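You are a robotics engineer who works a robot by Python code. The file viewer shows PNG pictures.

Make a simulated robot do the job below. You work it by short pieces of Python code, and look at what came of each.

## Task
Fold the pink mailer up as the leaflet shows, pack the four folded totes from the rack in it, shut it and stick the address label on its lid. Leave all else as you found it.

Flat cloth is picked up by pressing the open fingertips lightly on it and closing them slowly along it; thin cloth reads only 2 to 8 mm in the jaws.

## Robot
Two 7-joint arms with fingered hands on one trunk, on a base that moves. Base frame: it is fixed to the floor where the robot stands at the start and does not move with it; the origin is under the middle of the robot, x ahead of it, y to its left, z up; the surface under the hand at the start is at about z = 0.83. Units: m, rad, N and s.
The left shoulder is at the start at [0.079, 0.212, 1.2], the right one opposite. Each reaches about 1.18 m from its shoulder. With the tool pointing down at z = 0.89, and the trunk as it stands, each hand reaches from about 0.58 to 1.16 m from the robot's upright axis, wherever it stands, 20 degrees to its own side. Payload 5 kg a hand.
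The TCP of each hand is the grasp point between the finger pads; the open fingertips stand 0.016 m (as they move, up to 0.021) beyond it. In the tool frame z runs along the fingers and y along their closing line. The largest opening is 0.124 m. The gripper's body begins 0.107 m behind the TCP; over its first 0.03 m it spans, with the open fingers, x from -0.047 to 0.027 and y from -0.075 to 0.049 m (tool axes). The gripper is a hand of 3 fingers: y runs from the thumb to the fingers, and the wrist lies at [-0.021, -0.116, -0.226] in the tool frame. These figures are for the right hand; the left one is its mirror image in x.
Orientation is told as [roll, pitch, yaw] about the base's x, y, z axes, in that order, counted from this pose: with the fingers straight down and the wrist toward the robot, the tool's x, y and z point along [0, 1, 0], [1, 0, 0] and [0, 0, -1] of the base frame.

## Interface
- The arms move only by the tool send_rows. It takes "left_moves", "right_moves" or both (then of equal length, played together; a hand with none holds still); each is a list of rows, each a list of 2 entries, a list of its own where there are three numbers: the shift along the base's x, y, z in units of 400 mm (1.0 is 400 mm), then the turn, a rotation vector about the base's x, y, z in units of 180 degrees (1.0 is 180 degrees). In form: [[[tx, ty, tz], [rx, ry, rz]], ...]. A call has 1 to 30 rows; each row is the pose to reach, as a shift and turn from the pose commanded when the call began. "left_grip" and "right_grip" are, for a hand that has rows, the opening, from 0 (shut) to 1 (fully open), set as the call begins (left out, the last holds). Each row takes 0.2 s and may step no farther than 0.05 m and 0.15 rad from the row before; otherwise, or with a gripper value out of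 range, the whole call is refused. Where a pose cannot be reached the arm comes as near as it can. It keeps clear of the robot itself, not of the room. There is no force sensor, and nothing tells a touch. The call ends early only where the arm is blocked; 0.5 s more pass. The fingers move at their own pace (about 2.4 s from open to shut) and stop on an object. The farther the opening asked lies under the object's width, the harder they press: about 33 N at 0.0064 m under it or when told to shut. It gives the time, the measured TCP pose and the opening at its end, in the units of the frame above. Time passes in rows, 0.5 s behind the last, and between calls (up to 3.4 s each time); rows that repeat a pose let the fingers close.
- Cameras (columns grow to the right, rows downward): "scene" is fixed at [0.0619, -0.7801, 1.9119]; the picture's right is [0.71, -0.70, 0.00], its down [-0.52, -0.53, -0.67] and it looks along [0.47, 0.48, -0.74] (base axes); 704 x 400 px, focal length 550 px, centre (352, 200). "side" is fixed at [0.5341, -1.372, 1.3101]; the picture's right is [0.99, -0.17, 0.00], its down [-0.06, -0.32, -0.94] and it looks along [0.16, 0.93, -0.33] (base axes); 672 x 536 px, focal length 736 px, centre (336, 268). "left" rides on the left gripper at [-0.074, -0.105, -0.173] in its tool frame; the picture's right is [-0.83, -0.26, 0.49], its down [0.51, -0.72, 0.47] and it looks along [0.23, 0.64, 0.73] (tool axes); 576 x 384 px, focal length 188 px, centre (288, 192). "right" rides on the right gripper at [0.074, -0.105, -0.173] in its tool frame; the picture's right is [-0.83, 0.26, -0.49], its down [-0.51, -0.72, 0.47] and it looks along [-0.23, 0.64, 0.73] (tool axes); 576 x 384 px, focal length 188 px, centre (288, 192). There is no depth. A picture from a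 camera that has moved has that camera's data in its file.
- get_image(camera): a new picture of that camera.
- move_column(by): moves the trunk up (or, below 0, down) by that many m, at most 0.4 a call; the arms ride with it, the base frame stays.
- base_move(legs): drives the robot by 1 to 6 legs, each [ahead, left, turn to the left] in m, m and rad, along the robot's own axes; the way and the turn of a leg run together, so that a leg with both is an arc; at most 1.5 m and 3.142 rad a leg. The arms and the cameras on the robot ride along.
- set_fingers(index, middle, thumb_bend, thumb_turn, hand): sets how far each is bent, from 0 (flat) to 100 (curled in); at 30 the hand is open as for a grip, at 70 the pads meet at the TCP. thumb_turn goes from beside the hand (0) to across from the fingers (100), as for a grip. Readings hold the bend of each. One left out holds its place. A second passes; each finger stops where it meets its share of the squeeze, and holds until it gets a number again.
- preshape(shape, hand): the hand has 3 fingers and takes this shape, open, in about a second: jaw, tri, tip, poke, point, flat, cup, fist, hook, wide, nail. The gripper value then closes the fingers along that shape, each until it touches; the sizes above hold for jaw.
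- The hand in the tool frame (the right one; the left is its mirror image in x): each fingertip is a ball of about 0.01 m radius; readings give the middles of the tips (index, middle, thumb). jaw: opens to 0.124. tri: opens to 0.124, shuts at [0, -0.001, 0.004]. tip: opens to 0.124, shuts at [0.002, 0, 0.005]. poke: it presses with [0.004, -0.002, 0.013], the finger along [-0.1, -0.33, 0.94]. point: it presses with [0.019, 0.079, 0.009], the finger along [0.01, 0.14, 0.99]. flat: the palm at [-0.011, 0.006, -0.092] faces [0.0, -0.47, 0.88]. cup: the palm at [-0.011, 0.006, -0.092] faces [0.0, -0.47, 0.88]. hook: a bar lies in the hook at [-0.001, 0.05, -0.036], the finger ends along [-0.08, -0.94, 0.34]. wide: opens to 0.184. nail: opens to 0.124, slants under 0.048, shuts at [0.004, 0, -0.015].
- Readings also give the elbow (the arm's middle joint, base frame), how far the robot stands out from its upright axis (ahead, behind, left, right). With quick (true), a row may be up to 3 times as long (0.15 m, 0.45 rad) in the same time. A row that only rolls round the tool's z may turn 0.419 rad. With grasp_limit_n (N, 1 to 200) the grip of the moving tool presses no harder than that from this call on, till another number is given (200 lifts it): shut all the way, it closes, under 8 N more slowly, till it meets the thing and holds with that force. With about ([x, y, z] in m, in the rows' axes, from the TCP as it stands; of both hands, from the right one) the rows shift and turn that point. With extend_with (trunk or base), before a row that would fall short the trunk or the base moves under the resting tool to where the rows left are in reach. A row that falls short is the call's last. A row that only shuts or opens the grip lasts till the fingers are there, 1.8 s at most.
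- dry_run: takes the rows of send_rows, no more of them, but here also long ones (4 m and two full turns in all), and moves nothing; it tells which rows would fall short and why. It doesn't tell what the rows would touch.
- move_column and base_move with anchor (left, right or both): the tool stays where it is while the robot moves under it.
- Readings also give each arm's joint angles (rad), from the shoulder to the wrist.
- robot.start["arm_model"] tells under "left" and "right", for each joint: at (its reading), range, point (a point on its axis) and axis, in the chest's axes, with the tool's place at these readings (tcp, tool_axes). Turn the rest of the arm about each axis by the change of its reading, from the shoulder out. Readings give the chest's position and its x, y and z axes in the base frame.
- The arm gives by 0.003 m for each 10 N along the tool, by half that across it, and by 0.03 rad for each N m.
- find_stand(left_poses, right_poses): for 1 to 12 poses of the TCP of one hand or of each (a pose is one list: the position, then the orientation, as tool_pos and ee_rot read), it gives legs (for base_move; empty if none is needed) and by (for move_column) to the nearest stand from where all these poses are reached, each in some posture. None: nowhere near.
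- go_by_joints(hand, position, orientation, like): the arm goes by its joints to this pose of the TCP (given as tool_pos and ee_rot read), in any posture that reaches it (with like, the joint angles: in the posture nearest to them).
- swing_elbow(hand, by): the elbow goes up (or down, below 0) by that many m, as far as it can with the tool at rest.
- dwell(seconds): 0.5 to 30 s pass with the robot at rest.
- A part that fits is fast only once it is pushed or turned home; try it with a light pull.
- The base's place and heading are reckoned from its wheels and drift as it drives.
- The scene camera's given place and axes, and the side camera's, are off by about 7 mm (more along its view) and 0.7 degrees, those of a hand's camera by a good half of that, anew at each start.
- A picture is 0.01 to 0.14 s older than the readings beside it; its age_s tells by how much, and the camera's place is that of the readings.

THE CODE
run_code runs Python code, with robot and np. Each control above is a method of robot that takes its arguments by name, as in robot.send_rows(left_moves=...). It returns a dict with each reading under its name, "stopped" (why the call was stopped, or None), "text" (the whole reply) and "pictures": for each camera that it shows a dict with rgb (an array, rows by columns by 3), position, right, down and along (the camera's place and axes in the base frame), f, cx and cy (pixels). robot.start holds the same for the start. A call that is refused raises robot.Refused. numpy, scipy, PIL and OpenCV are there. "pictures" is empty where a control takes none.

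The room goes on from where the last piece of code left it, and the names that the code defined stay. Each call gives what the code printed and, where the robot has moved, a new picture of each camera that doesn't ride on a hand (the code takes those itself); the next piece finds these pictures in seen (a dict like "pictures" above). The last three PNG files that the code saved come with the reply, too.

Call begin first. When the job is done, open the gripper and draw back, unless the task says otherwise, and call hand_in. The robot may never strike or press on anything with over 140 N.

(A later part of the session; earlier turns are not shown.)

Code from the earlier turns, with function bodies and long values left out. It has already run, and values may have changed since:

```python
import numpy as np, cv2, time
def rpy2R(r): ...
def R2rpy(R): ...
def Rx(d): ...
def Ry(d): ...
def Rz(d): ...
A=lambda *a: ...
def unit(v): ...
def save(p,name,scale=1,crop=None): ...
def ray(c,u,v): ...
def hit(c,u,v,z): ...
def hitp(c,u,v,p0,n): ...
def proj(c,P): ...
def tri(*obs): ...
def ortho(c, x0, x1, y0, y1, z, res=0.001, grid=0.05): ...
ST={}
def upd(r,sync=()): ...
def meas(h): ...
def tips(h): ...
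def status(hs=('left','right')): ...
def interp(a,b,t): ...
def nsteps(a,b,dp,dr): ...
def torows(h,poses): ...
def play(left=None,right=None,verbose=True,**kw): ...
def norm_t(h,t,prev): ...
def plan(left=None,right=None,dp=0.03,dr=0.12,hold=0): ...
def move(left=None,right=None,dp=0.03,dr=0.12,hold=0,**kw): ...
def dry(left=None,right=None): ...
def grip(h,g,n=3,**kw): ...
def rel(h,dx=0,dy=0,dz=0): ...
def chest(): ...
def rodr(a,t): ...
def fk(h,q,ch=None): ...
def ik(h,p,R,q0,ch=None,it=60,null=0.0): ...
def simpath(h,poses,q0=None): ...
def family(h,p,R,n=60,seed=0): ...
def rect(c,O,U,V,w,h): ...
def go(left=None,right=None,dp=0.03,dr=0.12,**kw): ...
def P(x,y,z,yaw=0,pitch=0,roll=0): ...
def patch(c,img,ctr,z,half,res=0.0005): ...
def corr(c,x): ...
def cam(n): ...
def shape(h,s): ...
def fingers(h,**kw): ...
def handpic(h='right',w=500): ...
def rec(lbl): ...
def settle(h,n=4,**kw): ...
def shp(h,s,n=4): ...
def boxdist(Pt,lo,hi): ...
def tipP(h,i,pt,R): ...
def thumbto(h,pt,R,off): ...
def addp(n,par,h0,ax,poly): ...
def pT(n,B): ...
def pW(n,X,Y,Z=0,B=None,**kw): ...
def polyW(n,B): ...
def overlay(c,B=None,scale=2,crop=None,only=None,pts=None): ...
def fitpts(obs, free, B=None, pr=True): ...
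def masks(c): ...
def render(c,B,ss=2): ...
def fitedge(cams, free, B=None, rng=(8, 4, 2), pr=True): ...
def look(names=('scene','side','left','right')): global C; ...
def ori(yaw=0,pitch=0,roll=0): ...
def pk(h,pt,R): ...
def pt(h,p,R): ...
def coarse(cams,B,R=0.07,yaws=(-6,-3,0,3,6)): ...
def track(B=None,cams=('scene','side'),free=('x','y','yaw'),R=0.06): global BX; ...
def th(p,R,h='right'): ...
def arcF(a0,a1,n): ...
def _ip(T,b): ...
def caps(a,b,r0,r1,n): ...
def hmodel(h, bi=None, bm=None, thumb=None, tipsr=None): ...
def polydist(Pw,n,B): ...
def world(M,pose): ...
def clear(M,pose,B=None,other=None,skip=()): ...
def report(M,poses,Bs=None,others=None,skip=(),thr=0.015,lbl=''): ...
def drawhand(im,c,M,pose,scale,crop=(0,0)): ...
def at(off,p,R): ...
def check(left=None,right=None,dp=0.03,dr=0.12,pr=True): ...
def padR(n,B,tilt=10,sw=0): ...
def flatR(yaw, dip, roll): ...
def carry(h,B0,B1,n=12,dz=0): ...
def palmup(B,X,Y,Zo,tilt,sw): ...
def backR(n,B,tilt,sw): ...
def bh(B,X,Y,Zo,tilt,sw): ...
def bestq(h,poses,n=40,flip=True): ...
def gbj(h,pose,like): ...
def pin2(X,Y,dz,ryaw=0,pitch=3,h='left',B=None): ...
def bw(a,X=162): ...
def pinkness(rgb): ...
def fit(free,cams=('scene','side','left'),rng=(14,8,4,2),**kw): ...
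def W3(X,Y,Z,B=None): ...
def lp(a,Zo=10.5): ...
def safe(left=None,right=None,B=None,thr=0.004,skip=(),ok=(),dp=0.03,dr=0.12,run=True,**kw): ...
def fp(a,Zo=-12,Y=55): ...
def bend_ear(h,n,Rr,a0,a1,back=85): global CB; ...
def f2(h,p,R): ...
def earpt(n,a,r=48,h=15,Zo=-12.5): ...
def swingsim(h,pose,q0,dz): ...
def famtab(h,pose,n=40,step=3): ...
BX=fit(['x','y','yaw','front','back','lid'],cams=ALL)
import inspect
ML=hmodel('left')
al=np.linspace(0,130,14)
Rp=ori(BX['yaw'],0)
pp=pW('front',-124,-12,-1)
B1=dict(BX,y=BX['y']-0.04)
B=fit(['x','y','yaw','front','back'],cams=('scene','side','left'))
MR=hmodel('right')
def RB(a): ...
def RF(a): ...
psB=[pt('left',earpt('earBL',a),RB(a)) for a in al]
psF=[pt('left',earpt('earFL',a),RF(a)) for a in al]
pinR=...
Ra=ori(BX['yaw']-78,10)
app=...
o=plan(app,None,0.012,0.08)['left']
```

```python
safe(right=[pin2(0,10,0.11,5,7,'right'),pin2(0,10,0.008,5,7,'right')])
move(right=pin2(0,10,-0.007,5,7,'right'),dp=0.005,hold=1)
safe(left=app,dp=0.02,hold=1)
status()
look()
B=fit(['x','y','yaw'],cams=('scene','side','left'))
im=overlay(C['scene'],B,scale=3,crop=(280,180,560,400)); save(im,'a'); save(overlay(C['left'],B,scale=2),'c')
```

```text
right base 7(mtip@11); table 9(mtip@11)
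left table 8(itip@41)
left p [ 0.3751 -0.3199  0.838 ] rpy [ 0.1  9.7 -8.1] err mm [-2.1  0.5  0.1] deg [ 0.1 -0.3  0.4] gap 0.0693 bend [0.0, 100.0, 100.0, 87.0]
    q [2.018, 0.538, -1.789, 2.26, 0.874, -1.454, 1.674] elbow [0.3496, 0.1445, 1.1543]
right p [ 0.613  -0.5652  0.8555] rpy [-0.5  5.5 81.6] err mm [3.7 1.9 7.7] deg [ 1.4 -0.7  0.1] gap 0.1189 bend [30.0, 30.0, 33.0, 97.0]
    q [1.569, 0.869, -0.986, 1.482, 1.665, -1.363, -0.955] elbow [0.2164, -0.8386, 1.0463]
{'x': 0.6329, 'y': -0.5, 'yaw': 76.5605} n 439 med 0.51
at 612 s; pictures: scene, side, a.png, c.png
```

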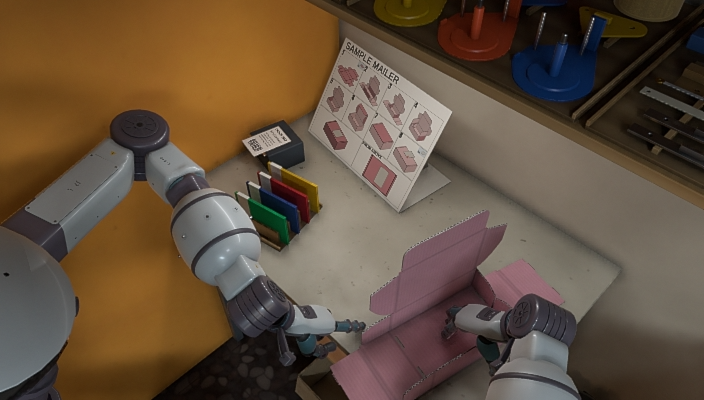

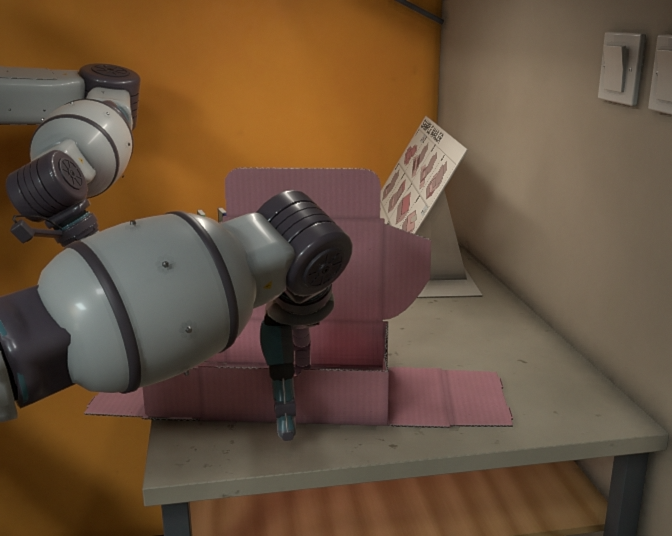

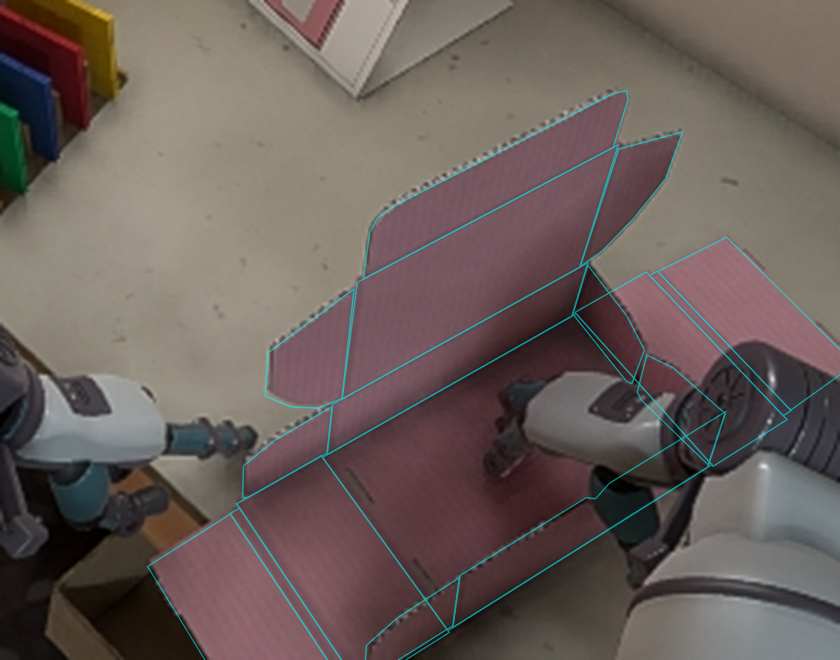

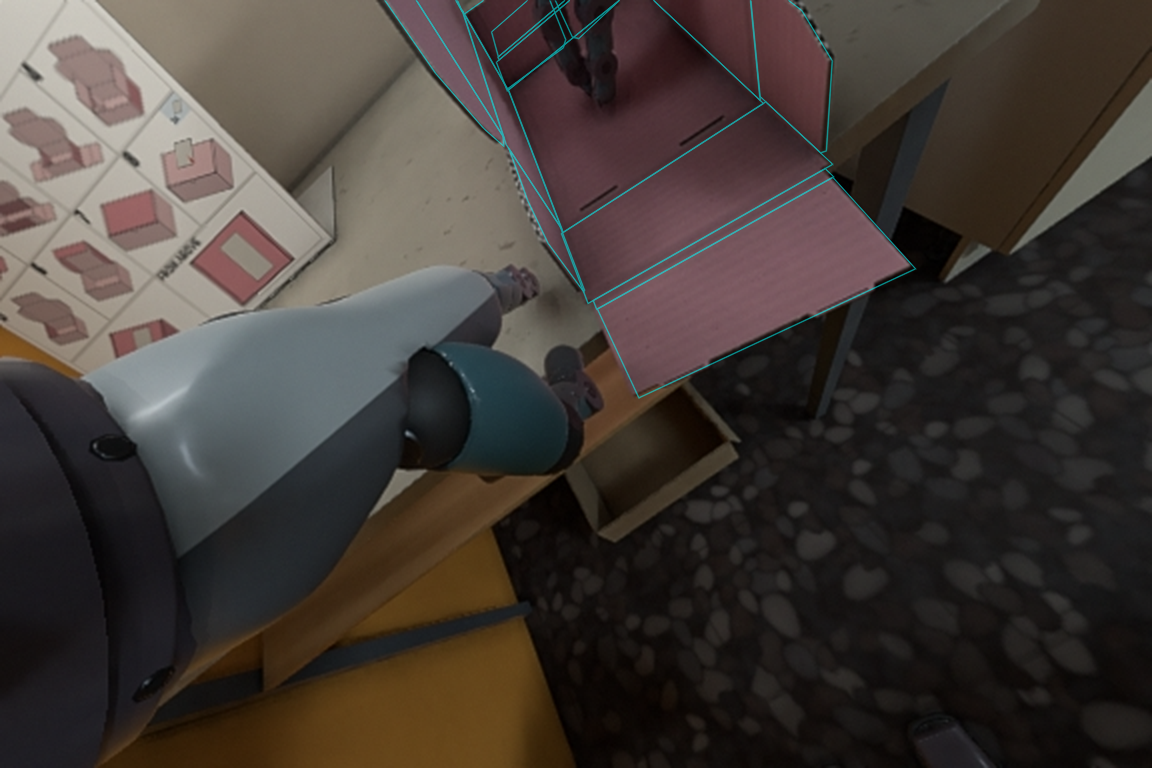

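```python
BX.update(B)
def sweep(n,RR,a0,a1,h='left'):
    aa=np.linspace(a0,a1,max(2,int(abs(a1-a0)/8)+1)); go(**{h:[pt(h,earpt(n,a),RR(a)) for a in aa]},dp=0.010,hold=1)
sweep('earBL',RB,0,80)
look(); BX['earBL']=80
B=fit(['x','y','yaw','back'],cams=('scene','side','left'))
im=overlay(C['scene'],B,scale=3,crop=(280,180,560,400)); save(im,'a'); save(overlay(C['left'],B,scale=2),'c')
```

```text
{'x': 0.6334, 'y': -0.4995, 'yaw': 76.5625, 'back': 91.4365} n 449 med 0.59
at 616 s; pictures: scene, side, a.png, c.png
```

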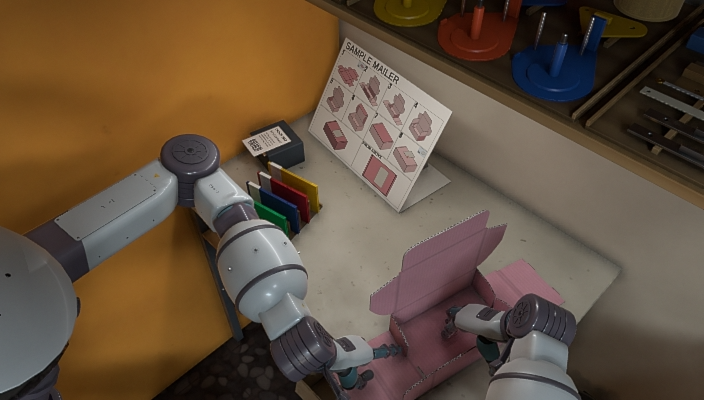

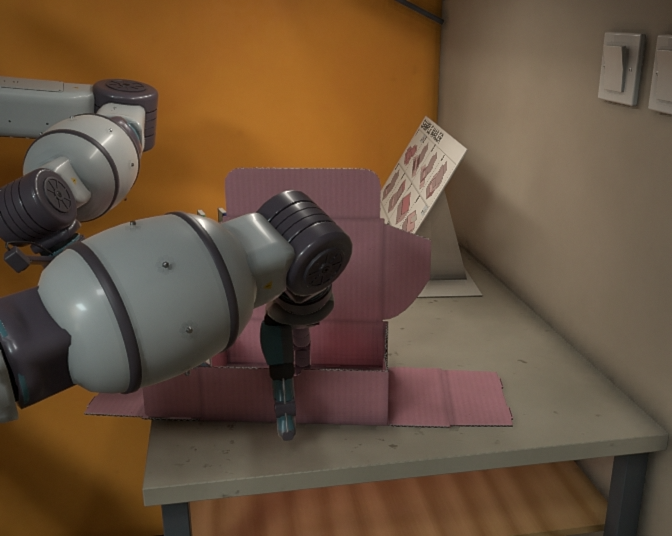

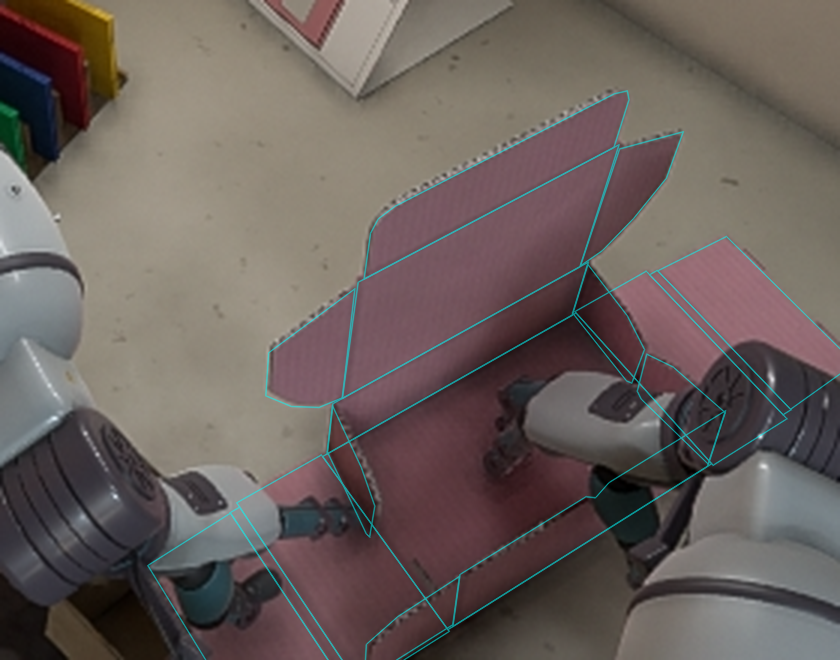

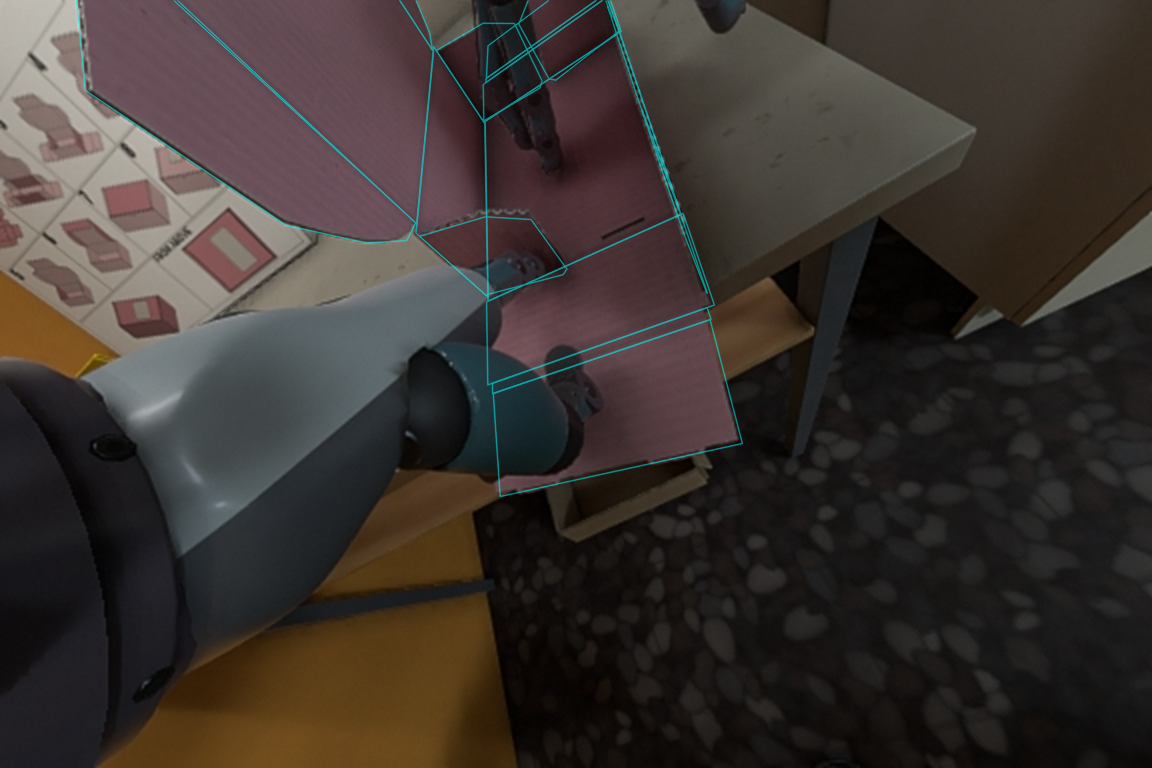

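```python
def overbend(n,RR,a0,a1,h='left'):
    sweep(n,RR,a0,a1,h); look(); global CB; CB=dict(C)
    go(**{h:[pt(h,earpt(n,a),RR(a)) for a in (a1-10,105,90)]+[pt(h,earpt(n,85,Zo=-32,h=18),RR(85))]},dp=0.010,hold=1)
    look()
overbend('earBL',RB,80,124)
save(overlay(CB['scene'],dict(BX,earBL=124),scale=6,crop=(360,290,480,400)),'a')
save(overlay(C['scene'],dict(BX,earBL=90),scale=6,crop=(360,290,480,400)),'b'); save(overlay(C['left'],dict(BX,earBL=90),scale=5,crop=(180,50,380,200)),'c')
```

```text
at 622 s; pictures: scene, side, a.png, b.png, c.png
```

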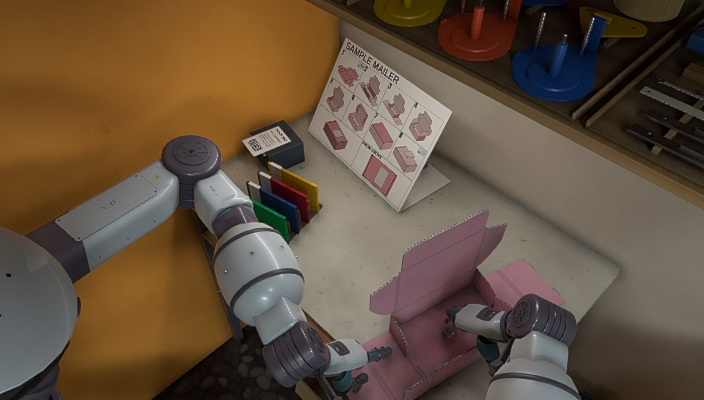

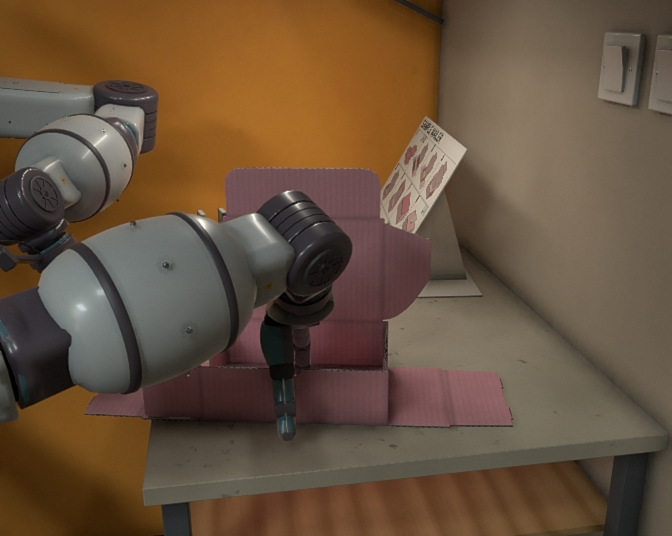

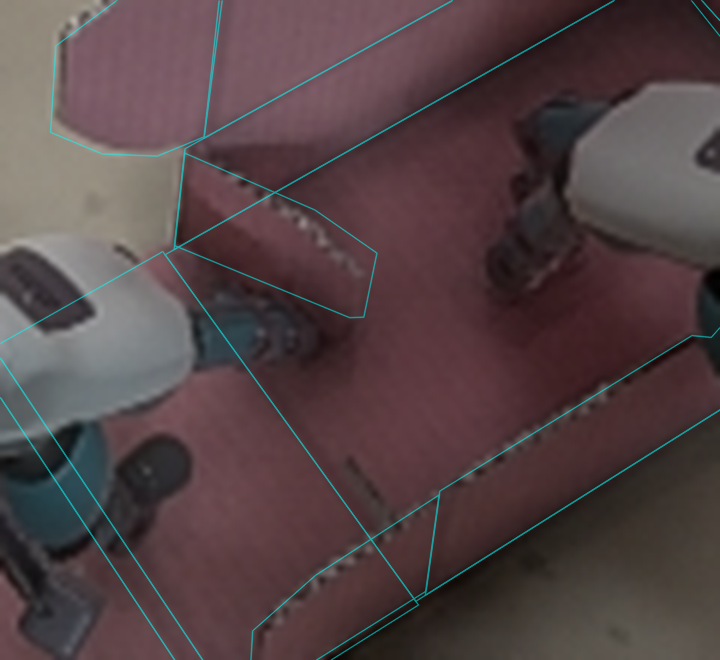

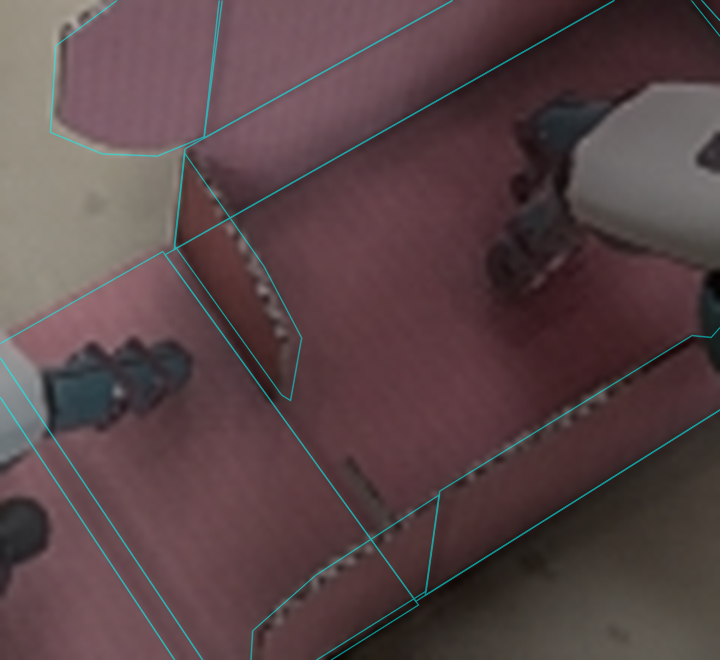

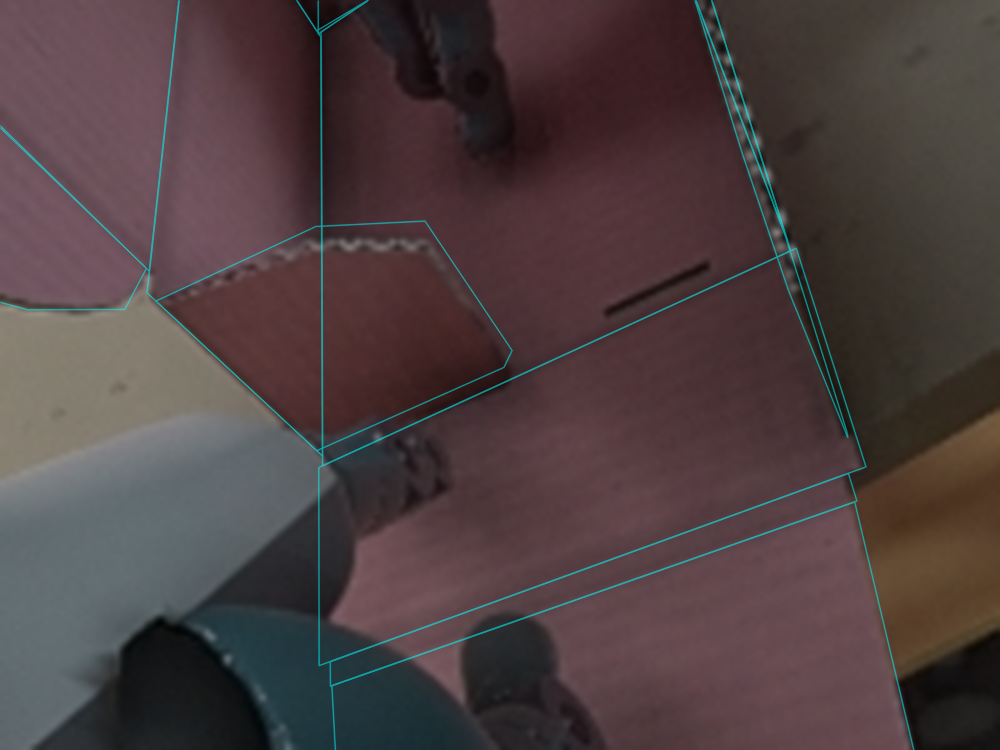

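```python
overbend('earBL',RB,82,133)
save(overlay(CB['scene'],dict(BX,earBL=133),scale=6,crop=(360,290,480,400)),'a')
save(overlay(C['scene'],dict(BX,earBL=90),scale=6,crop=(360,290,480,400)),'b'); save(overlay(C['left'],dict(BX,earBL=90),scale=5,crop=(180,50,380,200)),'c')
```

```text
at 627 s; pictures: scene, side, a.png, b.png, c.png
```

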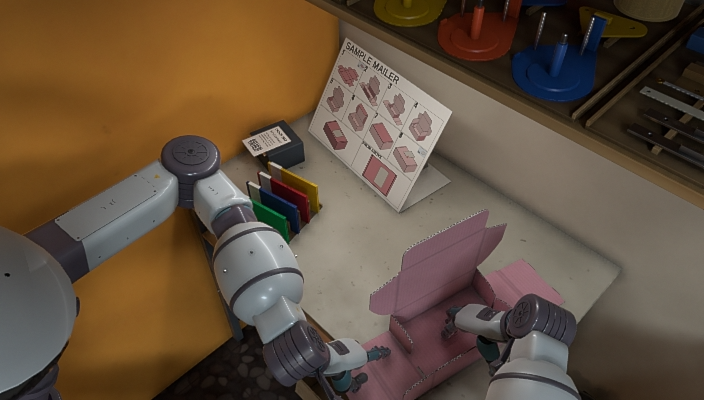

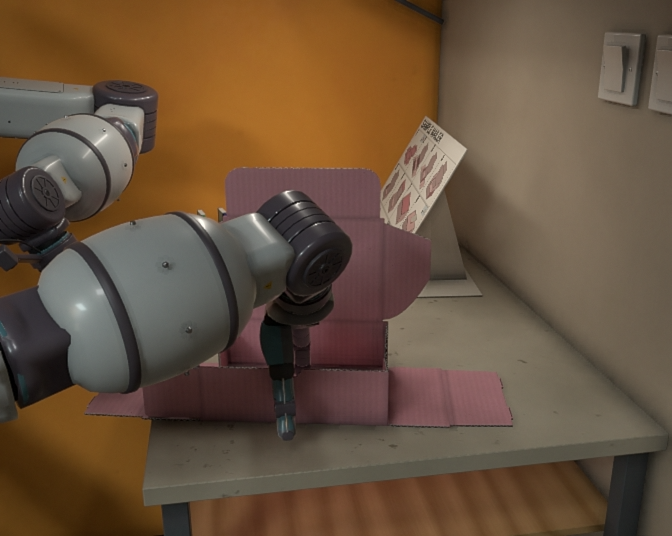

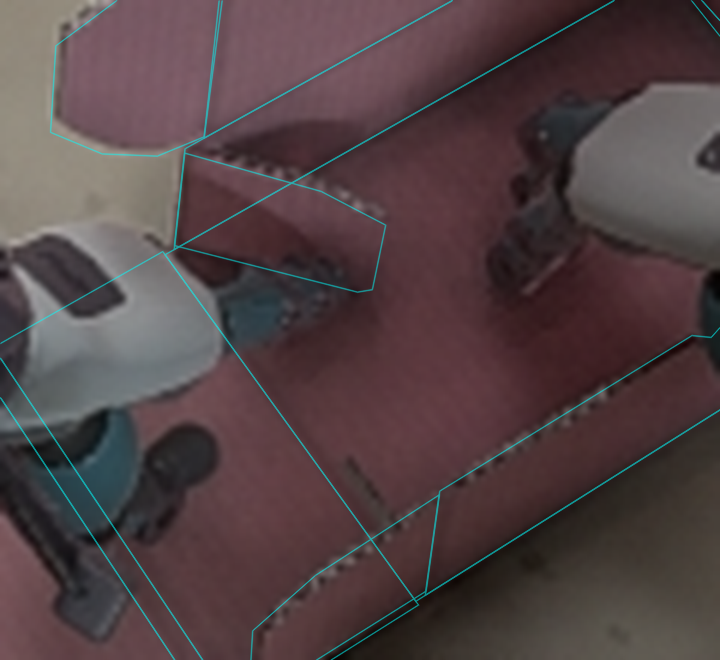

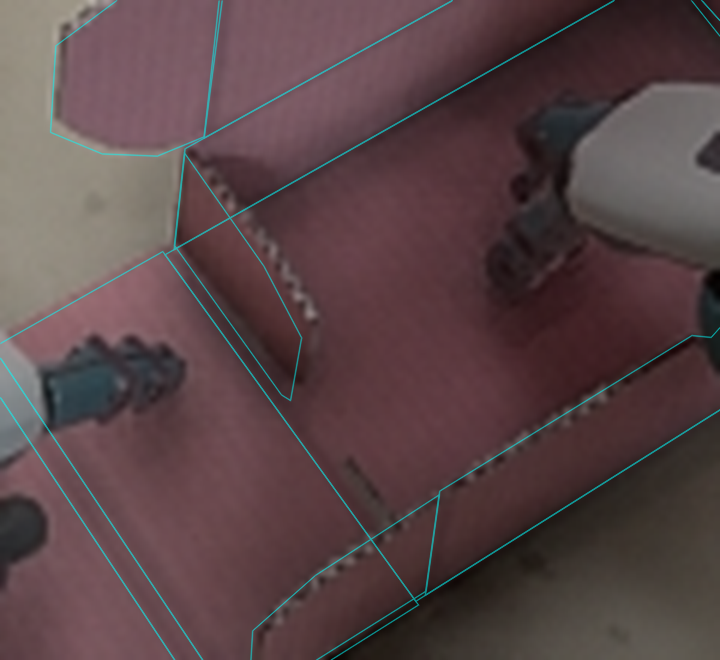

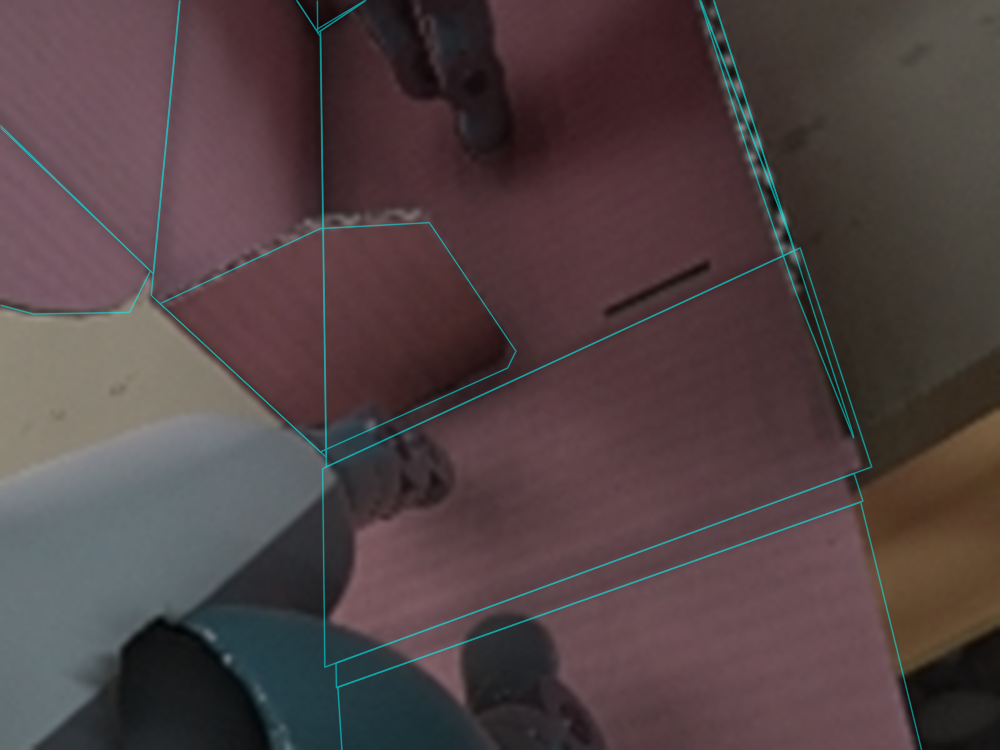

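```python
BX['earBL']=96
Ra=RF(0)
app=[pt('left',W3(10,190,60),RB(85)),pt('left',W3(-20,205,105),Ra),pt('left',W3(-108,205,105),Ra),pt('left',W3(-110,190,50),Ra),pt('left',W3(-110,165,16),Ra)]
safe(left=app,dp=0.02,hold=1)
status()
sweep('earFL',RF,0,80)
look(); BX['earFL']=80
B=fit(['x','y','yaw','front'],cams=('scene','side','left'))
im=overlay(C['scene'],B,scale=3,crop=(280,180,560,400)); save(im,'a'); save(overlay(C['left'],B,scale=2),'c')
```

```text
left table 7(itip@27)
left p [ 0.3196 -0.5604  0.8344] rpy [0.3 7.9 4.9] err mm [-2.3  1.8  0.9] deg [ 0.3 -0.1  0.3] gap 0.0674 bend [0.0, 100.0, 100.0, 87.0]
    q [1.894, -0.054, -1.689, 1.923, 0.894, -1.787, 2.035] elbow [0.3852, -0.131, 1.0927]
right p [ 0.6117 -0.5655  0.8555] rpy [-0.4  5.4 81.7] err mm [2.4 1.6 7.7] deg [ 1.5 -0.6  0.2] gap 0.1187 bend [30.0, 30.0, 33.0, 97.0]
    q [1.573, 0.869, -0.984, 1.484, 1.665, -1.367, -0.953] elbow [0.2177, -0.8367, 1.0431]
{'x': 0.6328, 'y': -0.4999, 'yaw': 76.5825, 'front': 96.179} n 521 med 0.5
at 636 s; pictures: scene, side, a.png, c.png
```

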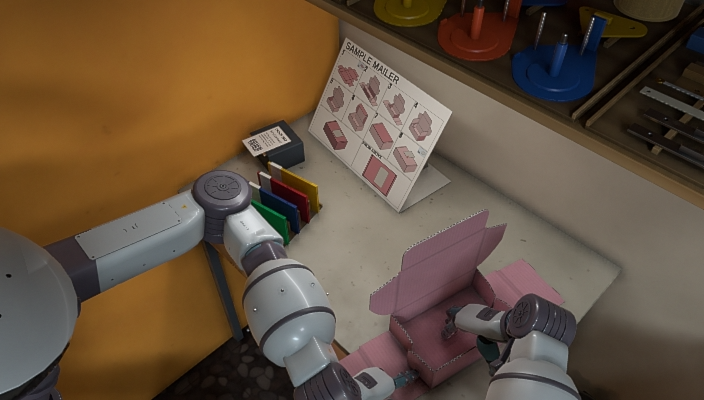

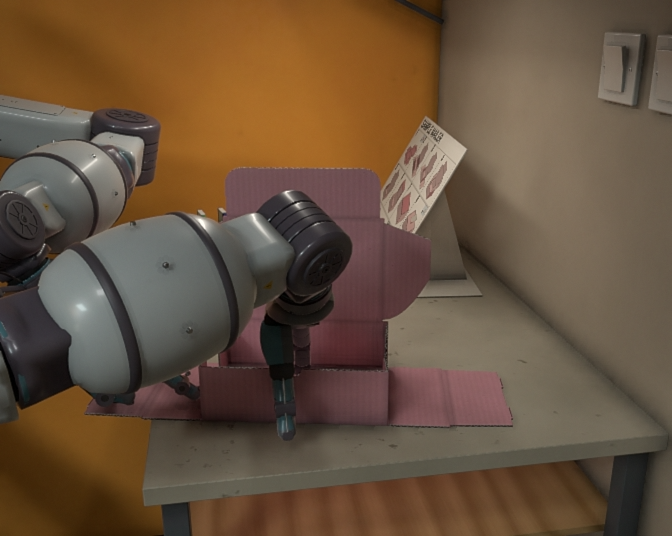

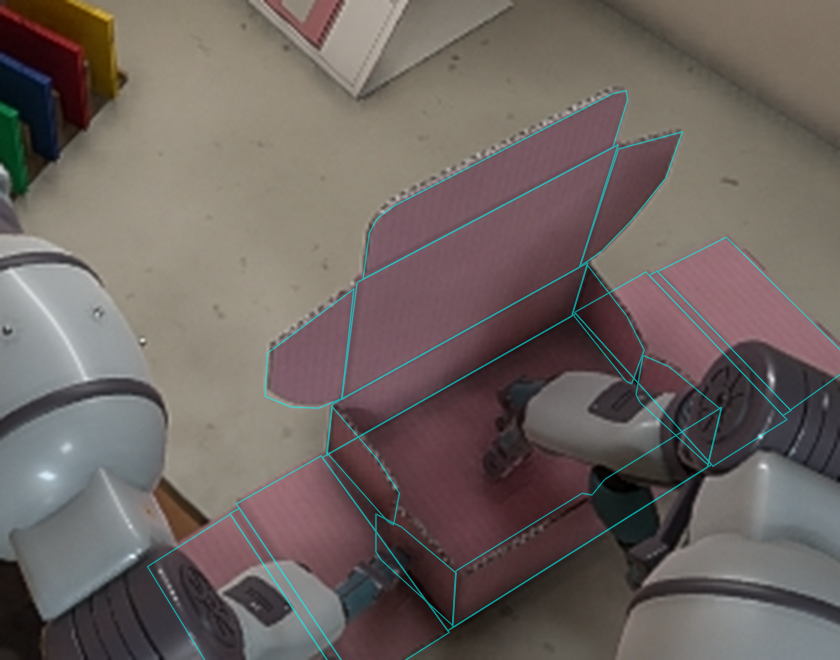

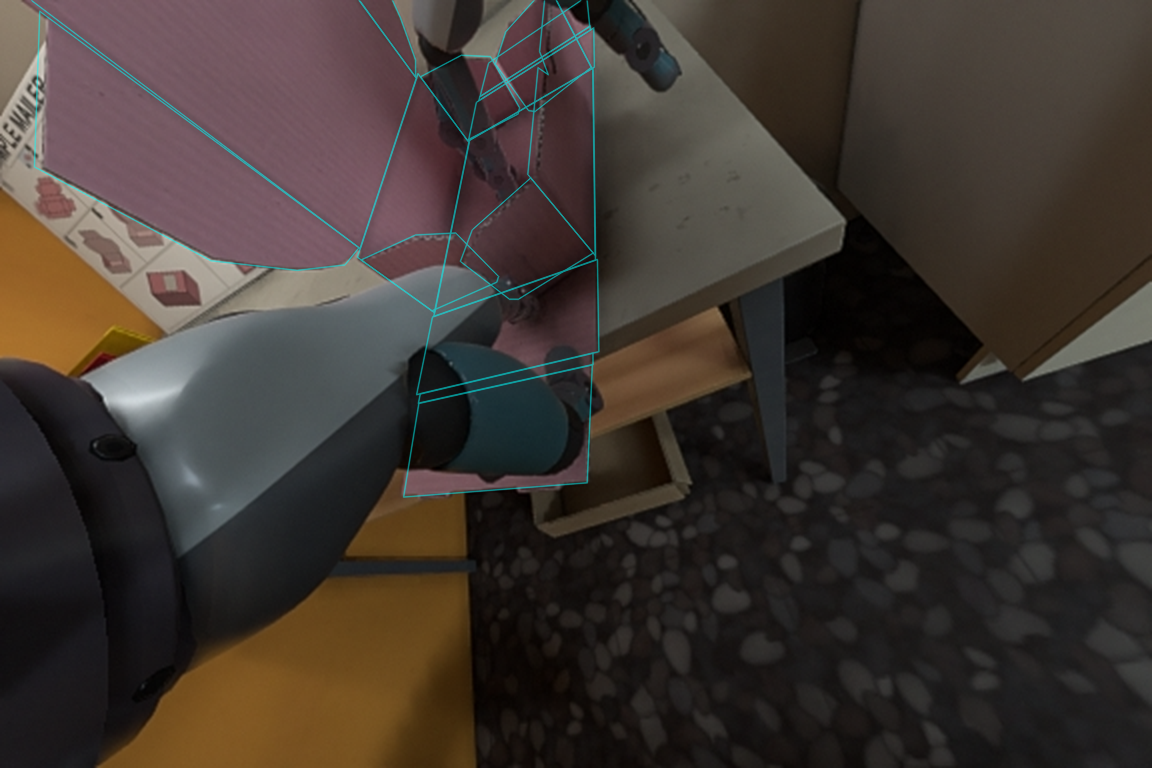

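```python
BX['front']=92
overbend('earFL',RF,80,128)
save(overlay(CB['scene'],dict(BX,earFL=128),scale=6,crop=(360,290,480,400)),'a')
save(overlay(C['scene'],dict(BX,earFL=90),scale=6,crop=(360,290,480,400)),'b'); save(overlay(C['left'],dict(BX,earFL=90),scale=5,crop=(150,30,350,180)),'c')
```

```text
at 642 s; pictures: scene, side, a.png, b.png, c.png
```

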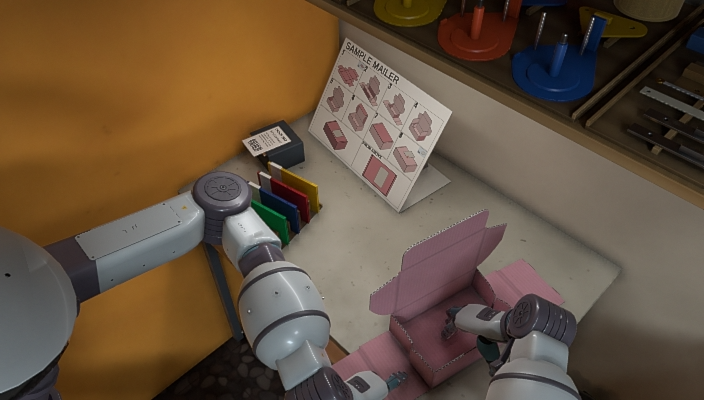

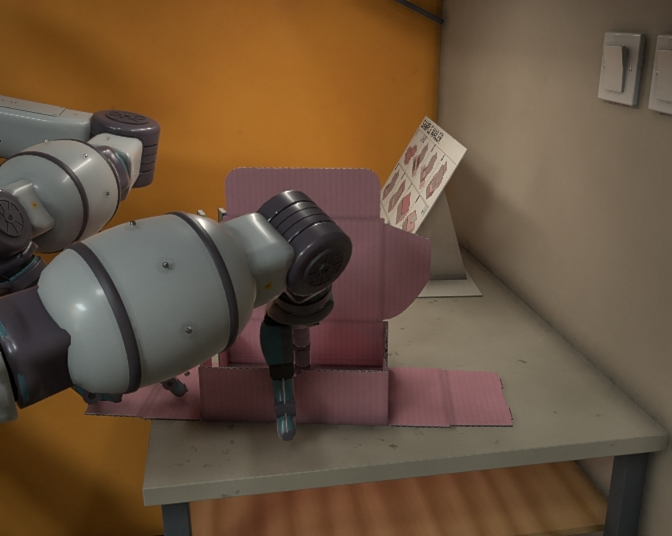

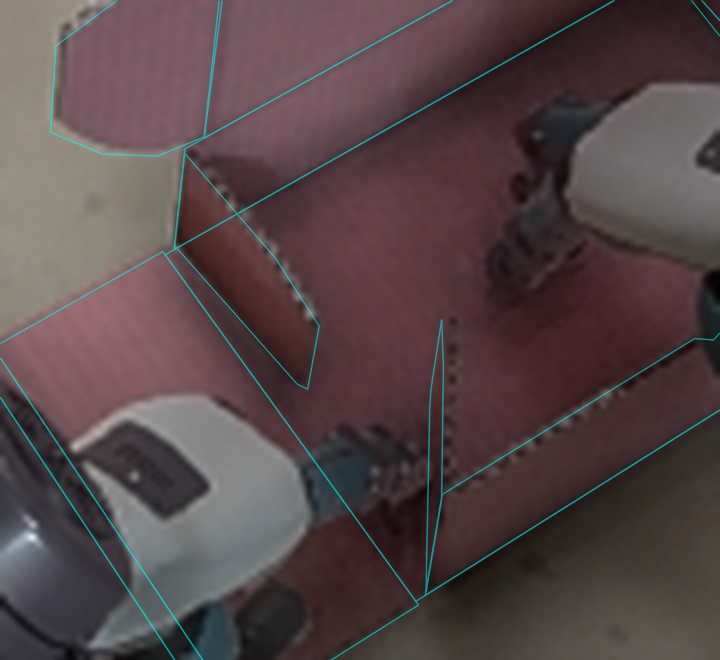

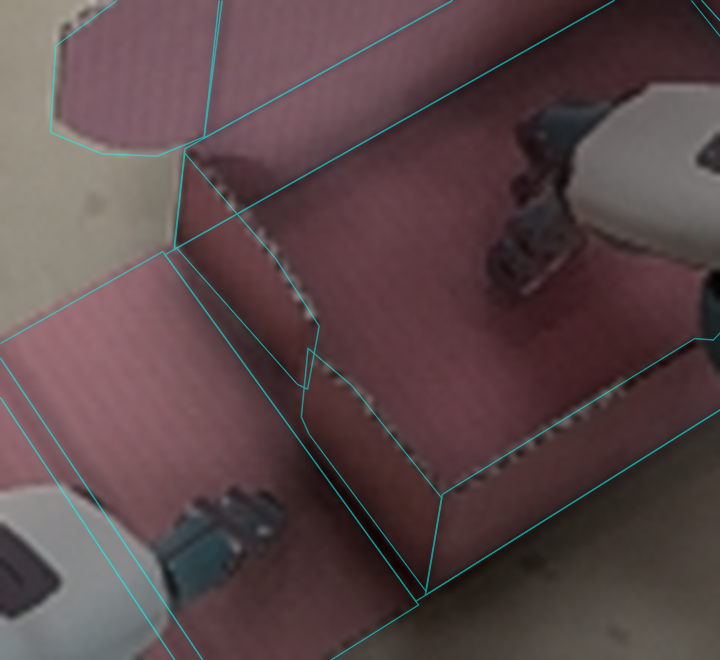

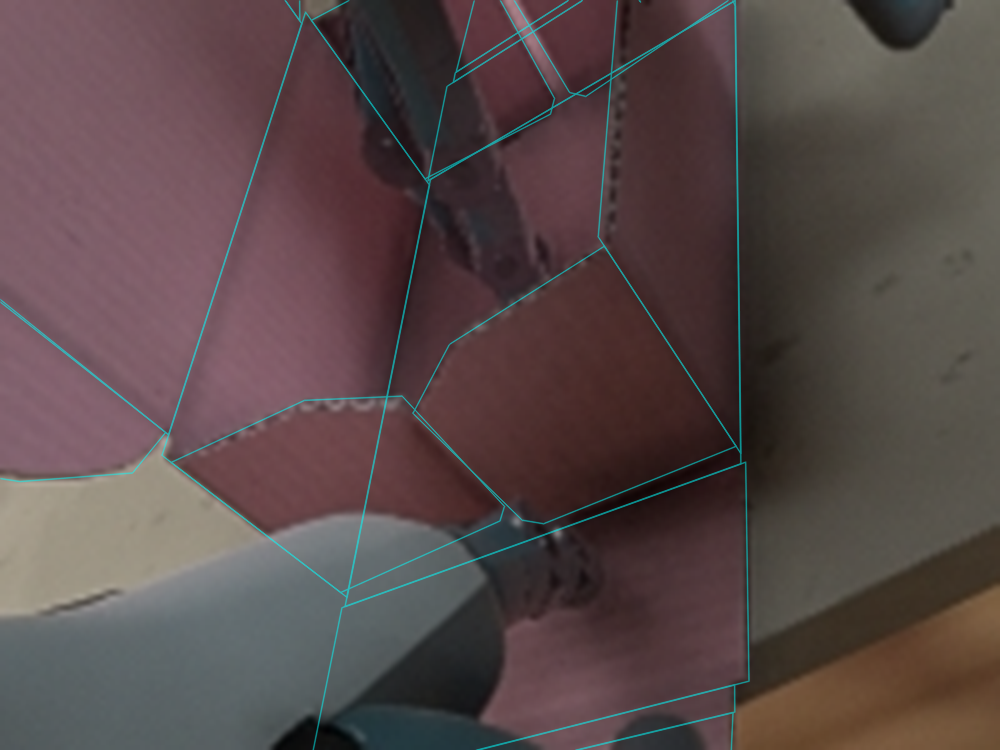

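```python
BX.update(earFL=90,earBL=95)
MR=hmodel('right'); ML=hmodel('left')
def sideB(s,phi,k=None,B=None):
    k=min(10,phi/2.) if k is None else k
    return dict(B or BX,**{'side'+s:phi,'strip'+s:k,'inner'+s:k})
def sidept(s,phi,Y=250,X=0,Zo=-12.5,k=None):
    return pW('inner'+s,X,Y if s=='L' else -Y,Zo,sideB(s,phi,k))
phis=[0,5,10,15,20,30,40,50,60,70,80,90]
for yaw,pit in ((-15,-22),(-30,-22),(-40,-22),(-30,-15)):
    Rs=ori(yaw,pit); print('==',yaw,pit)
    app=[pt('left',W3(0,230,70),ori(0,0)),pt('left',W3(0,290,50),ori(yaw,pit/2)),pt('left',W3(0,300,20),Rs),pt('left',W3(0,300,-28),Rs),pt('left',W3(0,248,-28),Rs)]
    ps=[pt('left',sidept('L',f),Rs) for f in phis]
    report(ML,plan(app,None,0.012,0.08)['left'],BX,others=(MR,meas('right')),thr=0.02,lbl='app')
    report(ML,ps,[sideB('L',f) for f in phis],others=(MR,meas('right')),skip=('itip',),thr=0.03,lbl='lift')
    print(check(left=app+ps))
    print(famtab('left',app[-2],step=4))
print({k:v for k,v in ST.items() if 'stand' in k or 'chest' in k})
```

```text
== -15 -22
app sideL 11(itip@0); innerL 11(i2@29); table 13(itip@0)
lift innerL -4(i2@0)
left maxerr 0.0093 qend [ 2.12  0.29 -1.94  2.25  0.34 -1.54  1.9 ] margin [0.85 0.51 0.28 0.03 2.   0.06 0.87] 
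   elbow min [ 0.37 -0.05  1.04] max [0.39 0.04 1.19] wrist end [ 0.25 -0.36  1.06] rack 0.073 table 0.132 shelf 0.233
False
z0.73 y0.04 r0.32 m0.2 | z0.74 y0.07 r0.32 m0.2 | z0.74 y0.08 r0.32 m0.2 | z0.76 y-0.09 r0.32 m0.2 | z0.77 y-0.10 r0.32 m0.2 | z0.78 y0.11 r0.28 m0.2 | z0.80 y0.11 r0.25 m0.2 | z0.84 y0.10 r0.17 m0.2 | z0.86 y-0.26 r0.32 m0.0 | z0.90 y0.07 r0.11 m0.2
== -30 -22
app innerL 11(i2@30); sideL 11(itip@0); table 13(itip@0)
lift innerL -4(i2@0); dustL 11(m1@11)
left maxerr 0.0282 qend [ 1.66  0.54 -1.49  2.27  0.22 -1.3   1.25] margin [0.97 0.51 0.64 0.03 2.   0.12 0.91] 
   elbow min [ 0.21 -0.05  0.9 ] max [0.39 0.18 1.14] wrist end [ 0.29 -0.3   1.06] rack 0.104 table 0.126 shelf 0.278
False
z0.74 y0.04 r0.28 m0.1 | z0.75 y0.10 r0.28 m0.1 | z0.75 y-0.05 r0.28 m0.1 | z0.76 y0.13 r0.28 m0.1 | z0.77 y0.15 r0.28 m0.1 | z0.77 y-0.13 r0.28 m0.1 | z0.80 y0.18 r0.28 m0.1 | z0.81 y0.18 r0.27 m0.1 | z0.84 y0.19 r0.25 m0.1 | z0.91 y0.18 r0.16 m0.1
== -40 -22
app innerL 10(i2@32); sideL 11(itip@0); table 13(itip@0)
lift dustL -6(m1@11); innerL -4(i2@0)
left maxerr 0.0244 qend [ 1.58  0.62 -1.37  2.24  0.35 -1.08  0.99] margin [0.96 0.51 0.65 0.03 2.   0.12 0.91] 
   elbow min [ 0.14 -0.05  0.89] max [0.39 0.23 1.14] wrist end [ 0.32 -0.26  1.06] rack 0.104 table 0.146 shelf 0.276
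False
z0.74 y0.03 r0.25 m0.1 | z0.74 y0.06 r0.25 m0.1 | z0.74 y0.08 r0.25 m0.1 | z0.76 y0.13 r0.25 m0.1 | z0.76 y0.14 r0.25 m0.1 | z0.77 y0.16 r0.25 m0.1 | z0.80 y0.19 r0.25 m0.1 | z0.82 y0.21 r0.25 m0.1 | z0.84 y0.22 r0.25 m0.1 | z0.90 y0.23 r0.22 m0.1
== -30 -15
app innerL 7(i2@28); sideL 11(itip@0); table 13(itip@0)
lift innerL -7(i2@0); dustL 10(m1@11)
left maxerr 0.0270 qend [ 1.57  0.5  -1.32  2.26  0.39 -1.41  1.08] margin [0.97 0.51 0.67 0.03 2.   0.12 0.91] 
   elbow min [ 0.19 -0.05  0.88] max [0.39 0.18 1.14] wrist end [ 0.3  -0.3   1.09] rack 0.104 table 0.119 shelf 0.277
False
z0.73 y0.00 r0.28 m0.1 | z0.74 y-0.04 r0.28 m0.1 | z0.74 y-0.06 r0.28 m0.1 | z0.75 y-0.12 r0.28 m0.1 | z0.76 y0.13 r0.28 m0.1 | z0.78 y0.15 r0.28 m0.1 | z0.80 y-0.22 r0.28 m0.1 | z0.81 y0.17 r0.26 m0.1 | z0.84 y0.18 r0.23 m0.1 | z0.92 y0.17 r0.16 m0.1
{'stands out': [0.836, 0.275, 0.298, 0.65], 'chest position': [-0.0979, -0.2801, 1.2049], 'chest axes': [[0.8639, -0.0026, -0.5037], [0.0028, 1.0, -0.0004], [0.5037, -0.001, 0.8639]]}
at 642 s; pictures: none, as the robot has not moved
```

```python
for yaw,pit,X in ((-10,-18,-10),(-15,-18,-10),(-20,-18,-20),(-12,-10,-10)):
    Rs=ori(yaw,pit); print('==',yaw,pit)
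    app=[pt('left',W3(X,230,40),ori(0,8)),pt('left',W3(X,295,30),ori(-5,8)),pt('left',W3(X,298,-32),ori(-8,4)),pt('left',W3(X,295,-32),Rs),pt('left',W3(X,250,-30),Rs)]
    ps=[pt('left',sidept('L',f,X=X),ori(yaw,np.interp(f,[0,20,60],[pit,pit,0]))) for f in phis]
    report(ML,plan(app,None,0.012,0.08)['left'],BX,others=(MR,meas('right')),thr=0.02,lbl='app')
    report(ML,ps,[sideB('L',f) for f in phis],others=(MR,meas('right')),skip=('itip',),thr=0.03,lbl='lift')
    print(check(left=app+ps))
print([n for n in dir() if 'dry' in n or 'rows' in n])
```

```text
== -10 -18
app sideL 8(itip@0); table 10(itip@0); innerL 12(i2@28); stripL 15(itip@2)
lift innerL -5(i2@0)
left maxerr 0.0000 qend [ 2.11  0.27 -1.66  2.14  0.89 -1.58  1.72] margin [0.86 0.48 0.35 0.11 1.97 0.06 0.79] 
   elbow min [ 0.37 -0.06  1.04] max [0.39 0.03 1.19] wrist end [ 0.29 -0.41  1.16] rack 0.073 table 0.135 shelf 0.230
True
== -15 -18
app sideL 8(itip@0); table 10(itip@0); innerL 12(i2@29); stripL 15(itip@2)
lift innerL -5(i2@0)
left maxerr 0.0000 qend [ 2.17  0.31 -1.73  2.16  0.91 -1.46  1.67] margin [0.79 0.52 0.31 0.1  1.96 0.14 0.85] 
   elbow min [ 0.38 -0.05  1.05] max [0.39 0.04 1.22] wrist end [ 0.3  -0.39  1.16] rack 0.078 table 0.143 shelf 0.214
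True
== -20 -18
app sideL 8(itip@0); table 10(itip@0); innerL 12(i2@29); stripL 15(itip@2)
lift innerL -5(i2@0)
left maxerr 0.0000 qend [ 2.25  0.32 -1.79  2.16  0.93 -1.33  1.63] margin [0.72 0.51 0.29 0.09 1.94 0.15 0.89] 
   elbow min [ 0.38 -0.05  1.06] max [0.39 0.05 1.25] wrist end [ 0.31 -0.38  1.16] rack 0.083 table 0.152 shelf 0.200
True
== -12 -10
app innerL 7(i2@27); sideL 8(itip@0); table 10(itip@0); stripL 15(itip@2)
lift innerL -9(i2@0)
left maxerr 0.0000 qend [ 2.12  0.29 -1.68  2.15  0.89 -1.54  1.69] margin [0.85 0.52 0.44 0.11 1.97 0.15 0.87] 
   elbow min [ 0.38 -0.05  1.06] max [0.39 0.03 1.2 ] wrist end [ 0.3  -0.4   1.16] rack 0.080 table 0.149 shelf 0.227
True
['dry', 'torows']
at 642 s; pictures: none, as the robot has not moved
```

```python
yaw,pit,X=-15,-18,-8
Rs=ori(yaw,pit)
app=[pt('left',W3(X,230,40),ori(0,8)),pt('left',W3(X,295,30),ori(-5,8)),pt('left',W3(X,298,-32),ori(-8,4)),pt('left',W3(X,295,-32),Rs),pt('left',W3(X,250,-30),Rs)]
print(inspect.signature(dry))
try: print(dry(left=app))
except Exception as e: print(e)
```

```text
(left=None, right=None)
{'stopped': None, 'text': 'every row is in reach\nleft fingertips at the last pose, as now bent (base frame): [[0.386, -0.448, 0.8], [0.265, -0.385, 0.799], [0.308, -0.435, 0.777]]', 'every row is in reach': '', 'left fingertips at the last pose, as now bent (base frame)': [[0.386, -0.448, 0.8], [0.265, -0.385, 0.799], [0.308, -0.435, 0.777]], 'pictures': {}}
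at 642 s; pictures: scene, side
```

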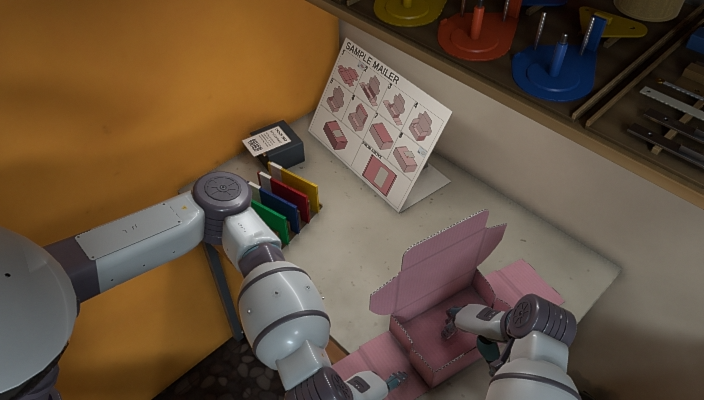

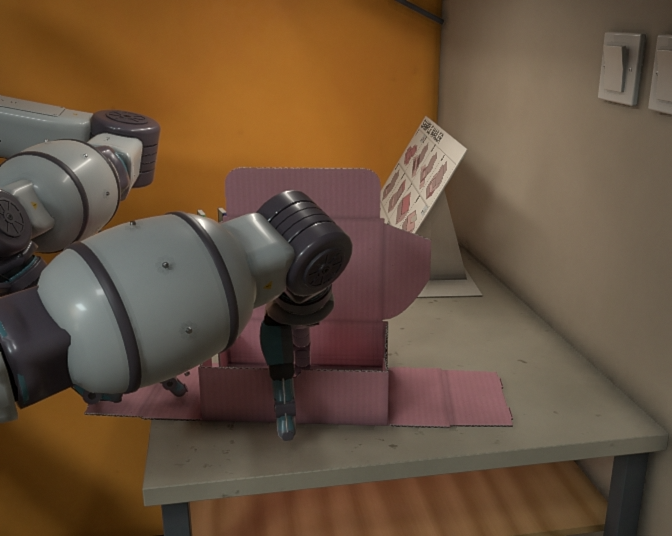

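```python
safe(left=app,dp=0.02,hold=1)
status()
def Rlift(f): return ori(-15,np.interp(f,[0,20,60],[-18,-18,0]))
go(left=[pt('left',sidept('L',f,X=-8),Rlift(f)) for f in (0,5,10,15,20,30,40)],dp=0.012,hold=1)
look(); B=sideB('L',40)
save(overlay(C['scene'],B,scale=3,crop=(280,180,560,400)),'a'); save(overlay(C['side'],B,scale=3,crop=(50,250,350,480)),'b'); save(overlay(C['left'],B,scale=2),'c')
```

```text
left sideL 8(itip@0); table 10(itip@0); innerL 12(i2@29)
left p [ 0.2896 -0.4057  0.7351] rpy [  0.2 -18.1 -14.7] err mm [-0.9  1.   0.5] deg [ 0.2 -0.2  0.3] gap 0.0672 bend [0.0, 100.0, 100.0, 87.0]
    q [1.751, 0.253, -2.103, 2.306, 0.01, -1.772, 1.95] elbow [0.3586, 0.0181, 1.0175]
right p [ 0.6108 -0.5661  0.8554] rpy [-0.5  5.6 81.6] err mm [1.5 1.  7.6] deg [ 1.4 -0.7  0.1] gap 0.1187 bend [30.0, 30.0, 33.0, 97.0]
    q [1.573, 0.869, -0.986, 1.484, 1.665, -1.367, -0.955] elbow [0.214, -0.8399, 1.0477]
at 651 s; pictures: scene, side, a.png, b.png, c.png
```

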